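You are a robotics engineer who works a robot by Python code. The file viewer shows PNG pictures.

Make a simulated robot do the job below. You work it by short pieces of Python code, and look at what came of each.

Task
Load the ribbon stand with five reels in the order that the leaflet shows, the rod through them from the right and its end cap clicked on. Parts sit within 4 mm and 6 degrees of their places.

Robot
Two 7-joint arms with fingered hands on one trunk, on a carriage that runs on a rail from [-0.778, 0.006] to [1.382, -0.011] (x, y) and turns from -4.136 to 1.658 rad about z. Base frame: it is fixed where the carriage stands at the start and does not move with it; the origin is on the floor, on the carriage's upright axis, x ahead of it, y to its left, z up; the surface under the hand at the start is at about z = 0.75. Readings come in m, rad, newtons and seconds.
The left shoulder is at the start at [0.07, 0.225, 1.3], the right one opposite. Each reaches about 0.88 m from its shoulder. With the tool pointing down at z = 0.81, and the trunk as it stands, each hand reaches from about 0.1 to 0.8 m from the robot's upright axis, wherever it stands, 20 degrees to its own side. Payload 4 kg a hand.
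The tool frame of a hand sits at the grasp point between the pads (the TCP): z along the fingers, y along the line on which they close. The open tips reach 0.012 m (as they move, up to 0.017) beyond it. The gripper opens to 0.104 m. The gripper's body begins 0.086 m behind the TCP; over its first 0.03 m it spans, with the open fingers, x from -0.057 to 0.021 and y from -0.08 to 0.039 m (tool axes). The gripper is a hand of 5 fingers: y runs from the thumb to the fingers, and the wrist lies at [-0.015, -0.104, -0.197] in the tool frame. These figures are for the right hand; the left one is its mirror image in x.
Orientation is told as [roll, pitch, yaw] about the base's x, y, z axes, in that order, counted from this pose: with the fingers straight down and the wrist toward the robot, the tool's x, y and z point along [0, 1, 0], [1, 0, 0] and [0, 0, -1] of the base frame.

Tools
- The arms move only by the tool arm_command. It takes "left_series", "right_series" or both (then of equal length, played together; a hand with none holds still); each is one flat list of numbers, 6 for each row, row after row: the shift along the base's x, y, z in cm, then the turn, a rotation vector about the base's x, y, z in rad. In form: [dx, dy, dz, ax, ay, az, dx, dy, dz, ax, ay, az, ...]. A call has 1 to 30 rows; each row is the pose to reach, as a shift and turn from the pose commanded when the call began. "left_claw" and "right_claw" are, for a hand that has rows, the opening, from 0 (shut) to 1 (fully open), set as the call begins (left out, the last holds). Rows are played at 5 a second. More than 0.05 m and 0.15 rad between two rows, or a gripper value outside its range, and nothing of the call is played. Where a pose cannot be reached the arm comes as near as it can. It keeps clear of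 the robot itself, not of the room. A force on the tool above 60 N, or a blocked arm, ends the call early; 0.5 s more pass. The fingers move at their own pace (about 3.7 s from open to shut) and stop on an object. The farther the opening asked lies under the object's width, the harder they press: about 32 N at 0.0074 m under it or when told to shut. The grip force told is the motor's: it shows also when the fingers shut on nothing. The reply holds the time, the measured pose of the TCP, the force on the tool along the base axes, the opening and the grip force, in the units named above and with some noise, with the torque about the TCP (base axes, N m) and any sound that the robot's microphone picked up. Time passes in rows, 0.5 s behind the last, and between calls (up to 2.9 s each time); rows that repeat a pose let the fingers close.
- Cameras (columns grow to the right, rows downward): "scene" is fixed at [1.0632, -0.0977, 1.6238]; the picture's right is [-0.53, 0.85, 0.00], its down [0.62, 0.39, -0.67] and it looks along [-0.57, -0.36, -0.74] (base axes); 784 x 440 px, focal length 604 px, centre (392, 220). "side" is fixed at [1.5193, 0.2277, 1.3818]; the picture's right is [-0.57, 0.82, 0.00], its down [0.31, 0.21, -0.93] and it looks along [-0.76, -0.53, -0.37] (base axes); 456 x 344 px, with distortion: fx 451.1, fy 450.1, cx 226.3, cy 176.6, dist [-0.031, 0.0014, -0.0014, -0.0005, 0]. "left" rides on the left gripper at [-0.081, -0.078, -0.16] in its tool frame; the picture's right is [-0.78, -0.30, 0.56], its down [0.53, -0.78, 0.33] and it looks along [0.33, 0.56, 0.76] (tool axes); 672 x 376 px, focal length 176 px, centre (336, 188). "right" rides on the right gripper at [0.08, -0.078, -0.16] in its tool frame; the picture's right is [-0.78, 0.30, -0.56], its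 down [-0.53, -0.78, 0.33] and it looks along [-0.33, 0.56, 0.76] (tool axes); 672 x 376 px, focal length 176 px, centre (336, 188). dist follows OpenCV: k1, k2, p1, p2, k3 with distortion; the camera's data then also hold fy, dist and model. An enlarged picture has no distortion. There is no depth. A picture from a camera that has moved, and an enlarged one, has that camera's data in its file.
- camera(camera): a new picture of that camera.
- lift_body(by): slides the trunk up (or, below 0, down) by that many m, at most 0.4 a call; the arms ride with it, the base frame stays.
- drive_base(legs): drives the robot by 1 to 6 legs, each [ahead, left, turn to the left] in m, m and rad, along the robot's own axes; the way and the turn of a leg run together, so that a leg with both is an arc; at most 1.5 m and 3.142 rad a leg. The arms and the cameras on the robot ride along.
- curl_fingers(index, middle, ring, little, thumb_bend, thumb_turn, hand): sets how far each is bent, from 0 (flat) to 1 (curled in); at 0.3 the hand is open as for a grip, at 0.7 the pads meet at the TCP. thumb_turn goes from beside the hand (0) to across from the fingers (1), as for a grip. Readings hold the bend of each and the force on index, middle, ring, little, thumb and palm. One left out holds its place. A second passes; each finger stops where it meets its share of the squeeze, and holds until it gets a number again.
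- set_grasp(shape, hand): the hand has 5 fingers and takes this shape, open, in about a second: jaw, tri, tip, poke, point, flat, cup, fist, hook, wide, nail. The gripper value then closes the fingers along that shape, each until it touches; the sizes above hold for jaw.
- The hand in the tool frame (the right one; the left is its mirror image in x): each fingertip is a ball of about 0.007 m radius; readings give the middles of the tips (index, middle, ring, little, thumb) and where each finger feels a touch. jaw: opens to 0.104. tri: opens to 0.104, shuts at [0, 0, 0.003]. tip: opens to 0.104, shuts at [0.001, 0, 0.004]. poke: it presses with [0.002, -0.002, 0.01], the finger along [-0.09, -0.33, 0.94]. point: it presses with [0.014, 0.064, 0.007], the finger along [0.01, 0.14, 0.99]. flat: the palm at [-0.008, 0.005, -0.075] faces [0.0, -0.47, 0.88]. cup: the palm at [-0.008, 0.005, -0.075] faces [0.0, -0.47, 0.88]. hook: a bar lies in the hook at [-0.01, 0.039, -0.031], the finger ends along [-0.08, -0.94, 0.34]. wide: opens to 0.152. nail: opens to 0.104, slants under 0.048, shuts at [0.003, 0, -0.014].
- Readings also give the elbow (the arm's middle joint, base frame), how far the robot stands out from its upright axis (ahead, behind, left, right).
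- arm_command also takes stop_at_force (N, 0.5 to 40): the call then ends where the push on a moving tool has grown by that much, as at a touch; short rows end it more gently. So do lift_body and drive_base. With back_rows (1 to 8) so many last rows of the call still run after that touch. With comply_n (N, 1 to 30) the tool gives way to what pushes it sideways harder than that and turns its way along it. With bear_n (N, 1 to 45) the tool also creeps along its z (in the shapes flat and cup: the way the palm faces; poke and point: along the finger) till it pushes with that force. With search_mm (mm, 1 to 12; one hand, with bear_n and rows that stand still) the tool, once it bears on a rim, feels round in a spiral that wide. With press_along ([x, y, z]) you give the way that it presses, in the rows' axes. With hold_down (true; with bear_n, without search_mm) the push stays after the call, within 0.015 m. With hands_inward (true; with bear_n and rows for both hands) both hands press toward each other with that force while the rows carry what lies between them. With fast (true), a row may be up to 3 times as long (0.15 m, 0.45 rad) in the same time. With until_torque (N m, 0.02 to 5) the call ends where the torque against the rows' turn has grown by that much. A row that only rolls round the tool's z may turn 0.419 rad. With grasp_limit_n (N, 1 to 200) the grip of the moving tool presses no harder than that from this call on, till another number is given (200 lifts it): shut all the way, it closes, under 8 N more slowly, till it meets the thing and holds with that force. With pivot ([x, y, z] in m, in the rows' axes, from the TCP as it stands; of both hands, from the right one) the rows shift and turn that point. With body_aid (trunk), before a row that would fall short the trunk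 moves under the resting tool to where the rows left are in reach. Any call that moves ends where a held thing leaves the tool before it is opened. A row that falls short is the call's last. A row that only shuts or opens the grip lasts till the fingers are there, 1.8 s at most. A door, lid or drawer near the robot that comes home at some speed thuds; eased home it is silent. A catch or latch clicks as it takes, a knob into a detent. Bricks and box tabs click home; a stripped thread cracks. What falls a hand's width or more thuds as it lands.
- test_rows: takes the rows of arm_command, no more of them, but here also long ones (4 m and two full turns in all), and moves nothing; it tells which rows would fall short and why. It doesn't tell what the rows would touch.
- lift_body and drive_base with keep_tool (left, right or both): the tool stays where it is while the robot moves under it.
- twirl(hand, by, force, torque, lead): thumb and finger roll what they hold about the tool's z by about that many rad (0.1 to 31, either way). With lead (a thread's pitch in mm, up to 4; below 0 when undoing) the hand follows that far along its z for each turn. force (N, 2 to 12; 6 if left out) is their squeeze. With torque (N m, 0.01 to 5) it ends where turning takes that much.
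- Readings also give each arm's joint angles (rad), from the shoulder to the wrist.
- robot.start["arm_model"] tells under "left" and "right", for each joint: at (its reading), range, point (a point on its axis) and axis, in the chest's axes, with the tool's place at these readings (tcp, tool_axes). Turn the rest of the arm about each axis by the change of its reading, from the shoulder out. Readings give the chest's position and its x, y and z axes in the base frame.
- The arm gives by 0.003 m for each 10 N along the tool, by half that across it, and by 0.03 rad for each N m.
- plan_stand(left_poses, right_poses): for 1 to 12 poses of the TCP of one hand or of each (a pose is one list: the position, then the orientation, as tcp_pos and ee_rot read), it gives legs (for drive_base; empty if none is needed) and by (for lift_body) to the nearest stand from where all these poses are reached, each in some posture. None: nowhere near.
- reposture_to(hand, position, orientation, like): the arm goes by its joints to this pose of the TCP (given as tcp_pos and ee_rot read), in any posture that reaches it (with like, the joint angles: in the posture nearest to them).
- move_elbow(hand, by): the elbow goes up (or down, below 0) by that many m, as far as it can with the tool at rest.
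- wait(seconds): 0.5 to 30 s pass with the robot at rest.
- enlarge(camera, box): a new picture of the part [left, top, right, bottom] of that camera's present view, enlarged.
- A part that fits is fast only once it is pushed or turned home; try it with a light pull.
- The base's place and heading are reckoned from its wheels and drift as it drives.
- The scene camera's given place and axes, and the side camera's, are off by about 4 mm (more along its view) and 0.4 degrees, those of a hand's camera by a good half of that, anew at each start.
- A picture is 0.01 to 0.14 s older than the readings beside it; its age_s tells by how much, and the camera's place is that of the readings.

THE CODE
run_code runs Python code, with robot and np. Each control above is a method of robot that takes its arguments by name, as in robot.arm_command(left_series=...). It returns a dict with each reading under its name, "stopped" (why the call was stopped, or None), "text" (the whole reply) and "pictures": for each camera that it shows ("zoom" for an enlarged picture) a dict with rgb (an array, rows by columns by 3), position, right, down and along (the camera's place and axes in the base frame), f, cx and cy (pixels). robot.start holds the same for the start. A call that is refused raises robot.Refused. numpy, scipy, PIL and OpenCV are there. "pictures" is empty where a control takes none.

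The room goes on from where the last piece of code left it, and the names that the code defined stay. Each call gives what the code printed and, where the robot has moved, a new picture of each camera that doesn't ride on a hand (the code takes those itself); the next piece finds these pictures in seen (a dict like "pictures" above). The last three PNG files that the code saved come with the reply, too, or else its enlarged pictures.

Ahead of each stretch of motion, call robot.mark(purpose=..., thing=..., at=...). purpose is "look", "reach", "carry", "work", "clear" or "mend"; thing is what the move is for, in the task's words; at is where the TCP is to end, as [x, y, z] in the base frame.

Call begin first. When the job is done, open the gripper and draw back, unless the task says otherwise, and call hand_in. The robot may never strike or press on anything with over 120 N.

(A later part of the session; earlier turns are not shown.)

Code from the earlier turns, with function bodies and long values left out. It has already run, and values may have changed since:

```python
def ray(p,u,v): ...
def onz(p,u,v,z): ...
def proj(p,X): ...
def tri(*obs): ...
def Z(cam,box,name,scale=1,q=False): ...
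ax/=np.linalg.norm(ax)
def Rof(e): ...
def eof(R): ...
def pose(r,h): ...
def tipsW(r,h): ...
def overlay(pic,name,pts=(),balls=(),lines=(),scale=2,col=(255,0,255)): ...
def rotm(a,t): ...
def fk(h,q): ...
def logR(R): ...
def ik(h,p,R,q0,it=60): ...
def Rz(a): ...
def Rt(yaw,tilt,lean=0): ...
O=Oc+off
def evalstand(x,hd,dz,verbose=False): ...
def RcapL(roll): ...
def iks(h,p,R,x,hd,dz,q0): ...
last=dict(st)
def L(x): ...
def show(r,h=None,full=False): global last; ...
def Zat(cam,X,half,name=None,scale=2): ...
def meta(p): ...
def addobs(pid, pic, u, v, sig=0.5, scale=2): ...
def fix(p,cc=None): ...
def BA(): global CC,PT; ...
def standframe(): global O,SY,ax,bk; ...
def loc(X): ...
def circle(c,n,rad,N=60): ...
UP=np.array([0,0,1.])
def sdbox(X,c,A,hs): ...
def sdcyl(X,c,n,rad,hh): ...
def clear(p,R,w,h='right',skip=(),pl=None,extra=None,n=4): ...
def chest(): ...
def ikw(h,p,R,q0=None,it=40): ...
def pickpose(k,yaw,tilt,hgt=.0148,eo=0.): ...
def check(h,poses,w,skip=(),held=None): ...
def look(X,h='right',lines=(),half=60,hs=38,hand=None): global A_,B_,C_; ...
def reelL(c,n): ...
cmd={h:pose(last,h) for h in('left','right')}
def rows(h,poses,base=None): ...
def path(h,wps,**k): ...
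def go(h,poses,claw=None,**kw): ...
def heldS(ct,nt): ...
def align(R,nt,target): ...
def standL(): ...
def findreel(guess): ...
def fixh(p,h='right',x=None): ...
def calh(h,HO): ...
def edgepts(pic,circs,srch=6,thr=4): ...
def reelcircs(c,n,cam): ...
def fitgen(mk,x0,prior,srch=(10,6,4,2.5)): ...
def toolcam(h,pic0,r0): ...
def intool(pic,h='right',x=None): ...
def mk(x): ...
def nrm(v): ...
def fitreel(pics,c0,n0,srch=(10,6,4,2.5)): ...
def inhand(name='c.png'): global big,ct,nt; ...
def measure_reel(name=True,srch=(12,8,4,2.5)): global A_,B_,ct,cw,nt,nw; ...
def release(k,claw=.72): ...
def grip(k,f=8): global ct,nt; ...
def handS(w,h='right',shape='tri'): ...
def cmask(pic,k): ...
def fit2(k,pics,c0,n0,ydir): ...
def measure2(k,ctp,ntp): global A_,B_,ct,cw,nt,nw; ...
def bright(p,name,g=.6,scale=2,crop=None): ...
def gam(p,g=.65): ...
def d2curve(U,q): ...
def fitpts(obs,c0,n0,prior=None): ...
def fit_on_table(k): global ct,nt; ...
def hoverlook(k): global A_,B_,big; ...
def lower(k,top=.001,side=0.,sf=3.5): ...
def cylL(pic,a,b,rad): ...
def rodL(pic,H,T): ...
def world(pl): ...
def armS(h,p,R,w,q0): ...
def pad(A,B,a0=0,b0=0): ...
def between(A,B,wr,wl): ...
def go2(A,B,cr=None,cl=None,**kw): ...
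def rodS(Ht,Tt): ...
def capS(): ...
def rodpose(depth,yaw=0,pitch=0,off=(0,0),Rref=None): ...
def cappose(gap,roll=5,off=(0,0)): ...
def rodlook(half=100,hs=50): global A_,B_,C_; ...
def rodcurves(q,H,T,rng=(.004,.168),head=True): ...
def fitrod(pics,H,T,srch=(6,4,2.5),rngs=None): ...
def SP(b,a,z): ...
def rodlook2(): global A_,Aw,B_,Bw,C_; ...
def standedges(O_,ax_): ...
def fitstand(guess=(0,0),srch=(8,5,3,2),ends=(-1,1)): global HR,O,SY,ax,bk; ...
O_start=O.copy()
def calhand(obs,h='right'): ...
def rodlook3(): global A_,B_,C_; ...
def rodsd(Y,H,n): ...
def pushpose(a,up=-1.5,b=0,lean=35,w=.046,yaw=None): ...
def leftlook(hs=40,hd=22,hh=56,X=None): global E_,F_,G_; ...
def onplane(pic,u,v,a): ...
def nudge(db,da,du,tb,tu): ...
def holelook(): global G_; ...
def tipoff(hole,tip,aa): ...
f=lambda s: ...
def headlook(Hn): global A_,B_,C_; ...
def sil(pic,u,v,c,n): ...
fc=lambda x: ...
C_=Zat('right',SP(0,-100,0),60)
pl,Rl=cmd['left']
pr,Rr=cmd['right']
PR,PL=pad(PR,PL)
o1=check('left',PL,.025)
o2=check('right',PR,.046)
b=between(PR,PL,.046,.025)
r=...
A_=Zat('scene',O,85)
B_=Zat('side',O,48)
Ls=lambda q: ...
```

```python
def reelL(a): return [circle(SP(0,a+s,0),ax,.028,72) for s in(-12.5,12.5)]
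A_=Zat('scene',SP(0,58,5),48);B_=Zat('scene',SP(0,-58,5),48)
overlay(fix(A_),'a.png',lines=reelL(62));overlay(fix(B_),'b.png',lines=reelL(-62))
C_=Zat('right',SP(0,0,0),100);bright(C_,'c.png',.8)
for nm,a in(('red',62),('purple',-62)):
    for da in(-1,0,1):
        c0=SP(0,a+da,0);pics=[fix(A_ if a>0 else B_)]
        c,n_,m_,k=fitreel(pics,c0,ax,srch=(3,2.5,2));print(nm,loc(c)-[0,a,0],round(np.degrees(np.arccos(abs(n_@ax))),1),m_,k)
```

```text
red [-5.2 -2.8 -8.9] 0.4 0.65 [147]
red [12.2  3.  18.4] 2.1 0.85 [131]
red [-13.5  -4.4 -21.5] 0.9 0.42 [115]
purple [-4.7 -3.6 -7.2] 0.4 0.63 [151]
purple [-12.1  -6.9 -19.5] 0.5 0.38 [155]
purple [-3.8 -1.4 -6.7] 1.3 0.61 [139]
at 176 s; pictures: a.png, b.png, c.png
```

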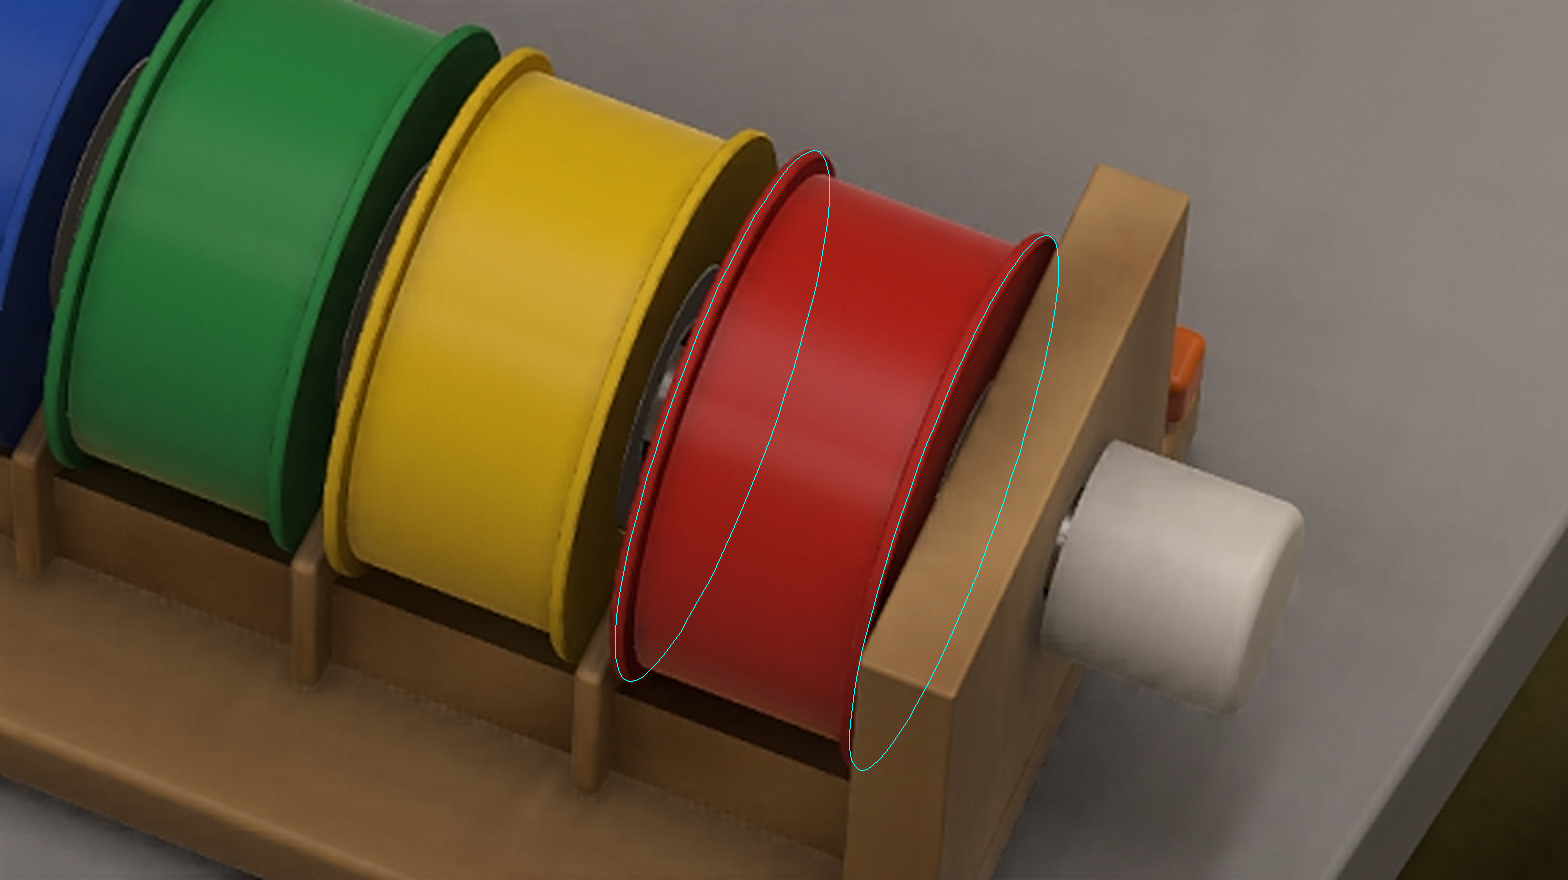

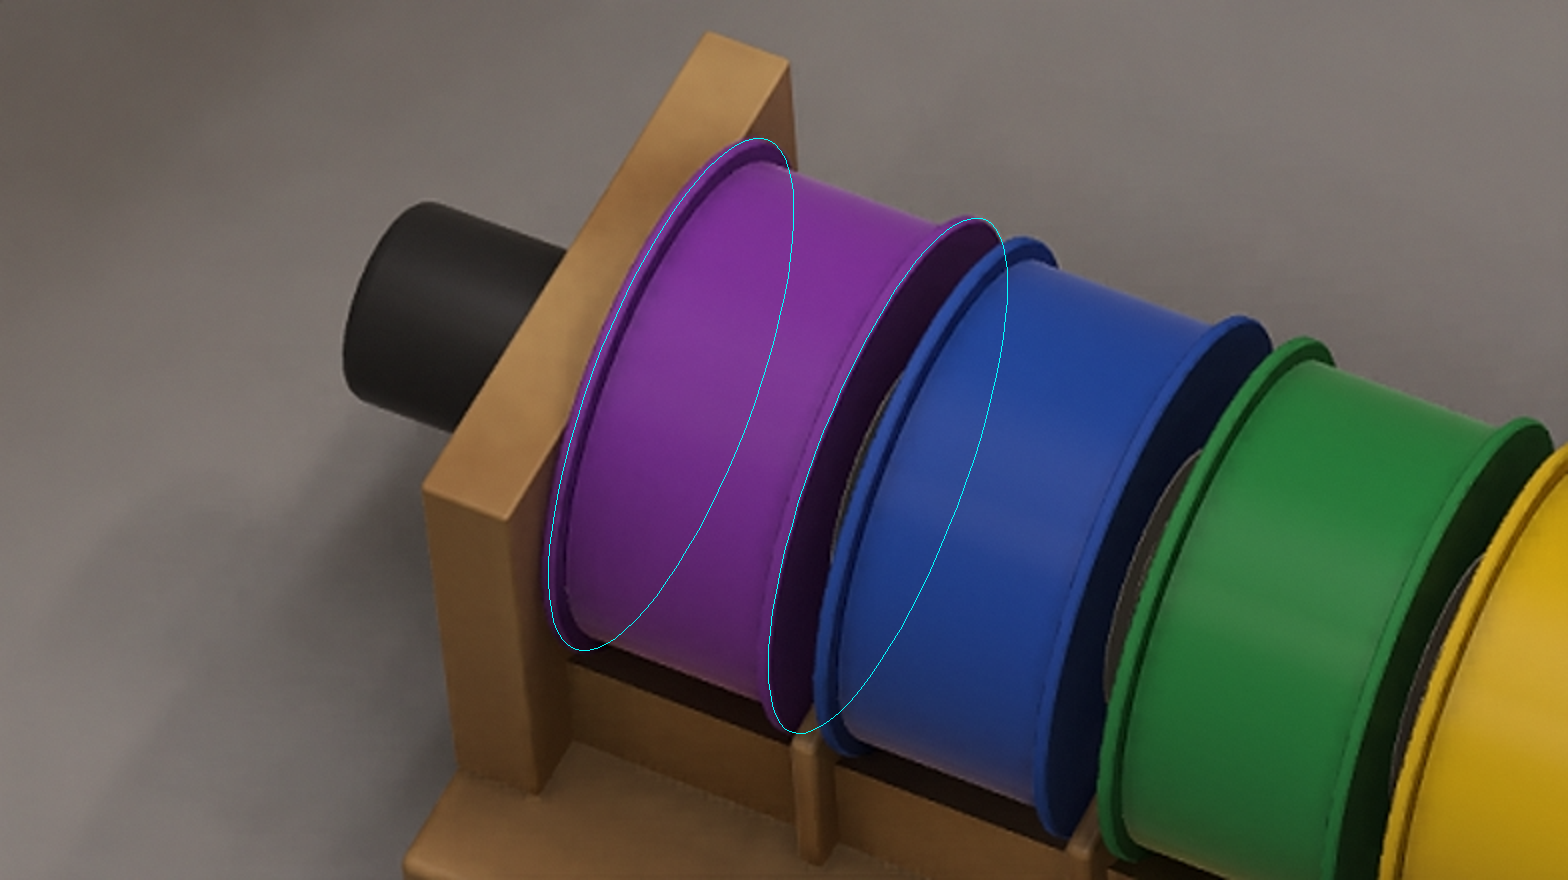

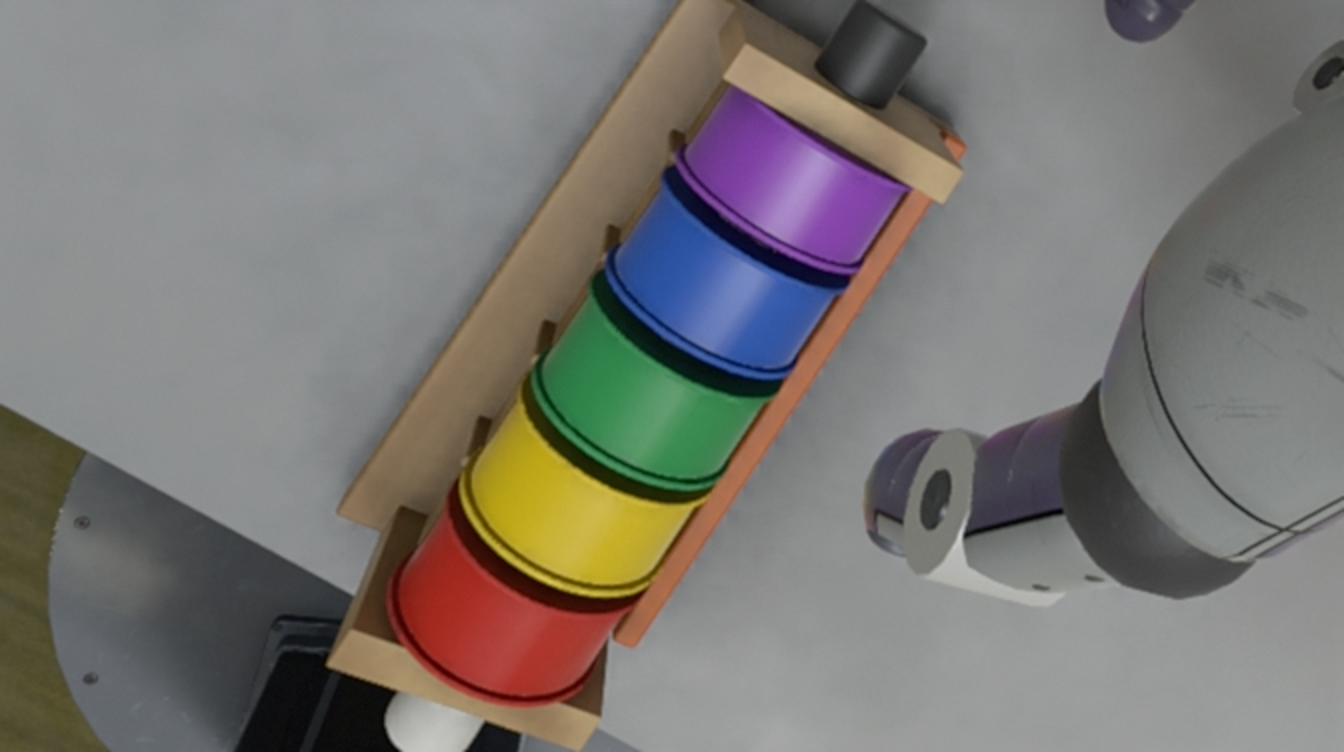

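Request:
hand_in()

```text
Handed in.
```

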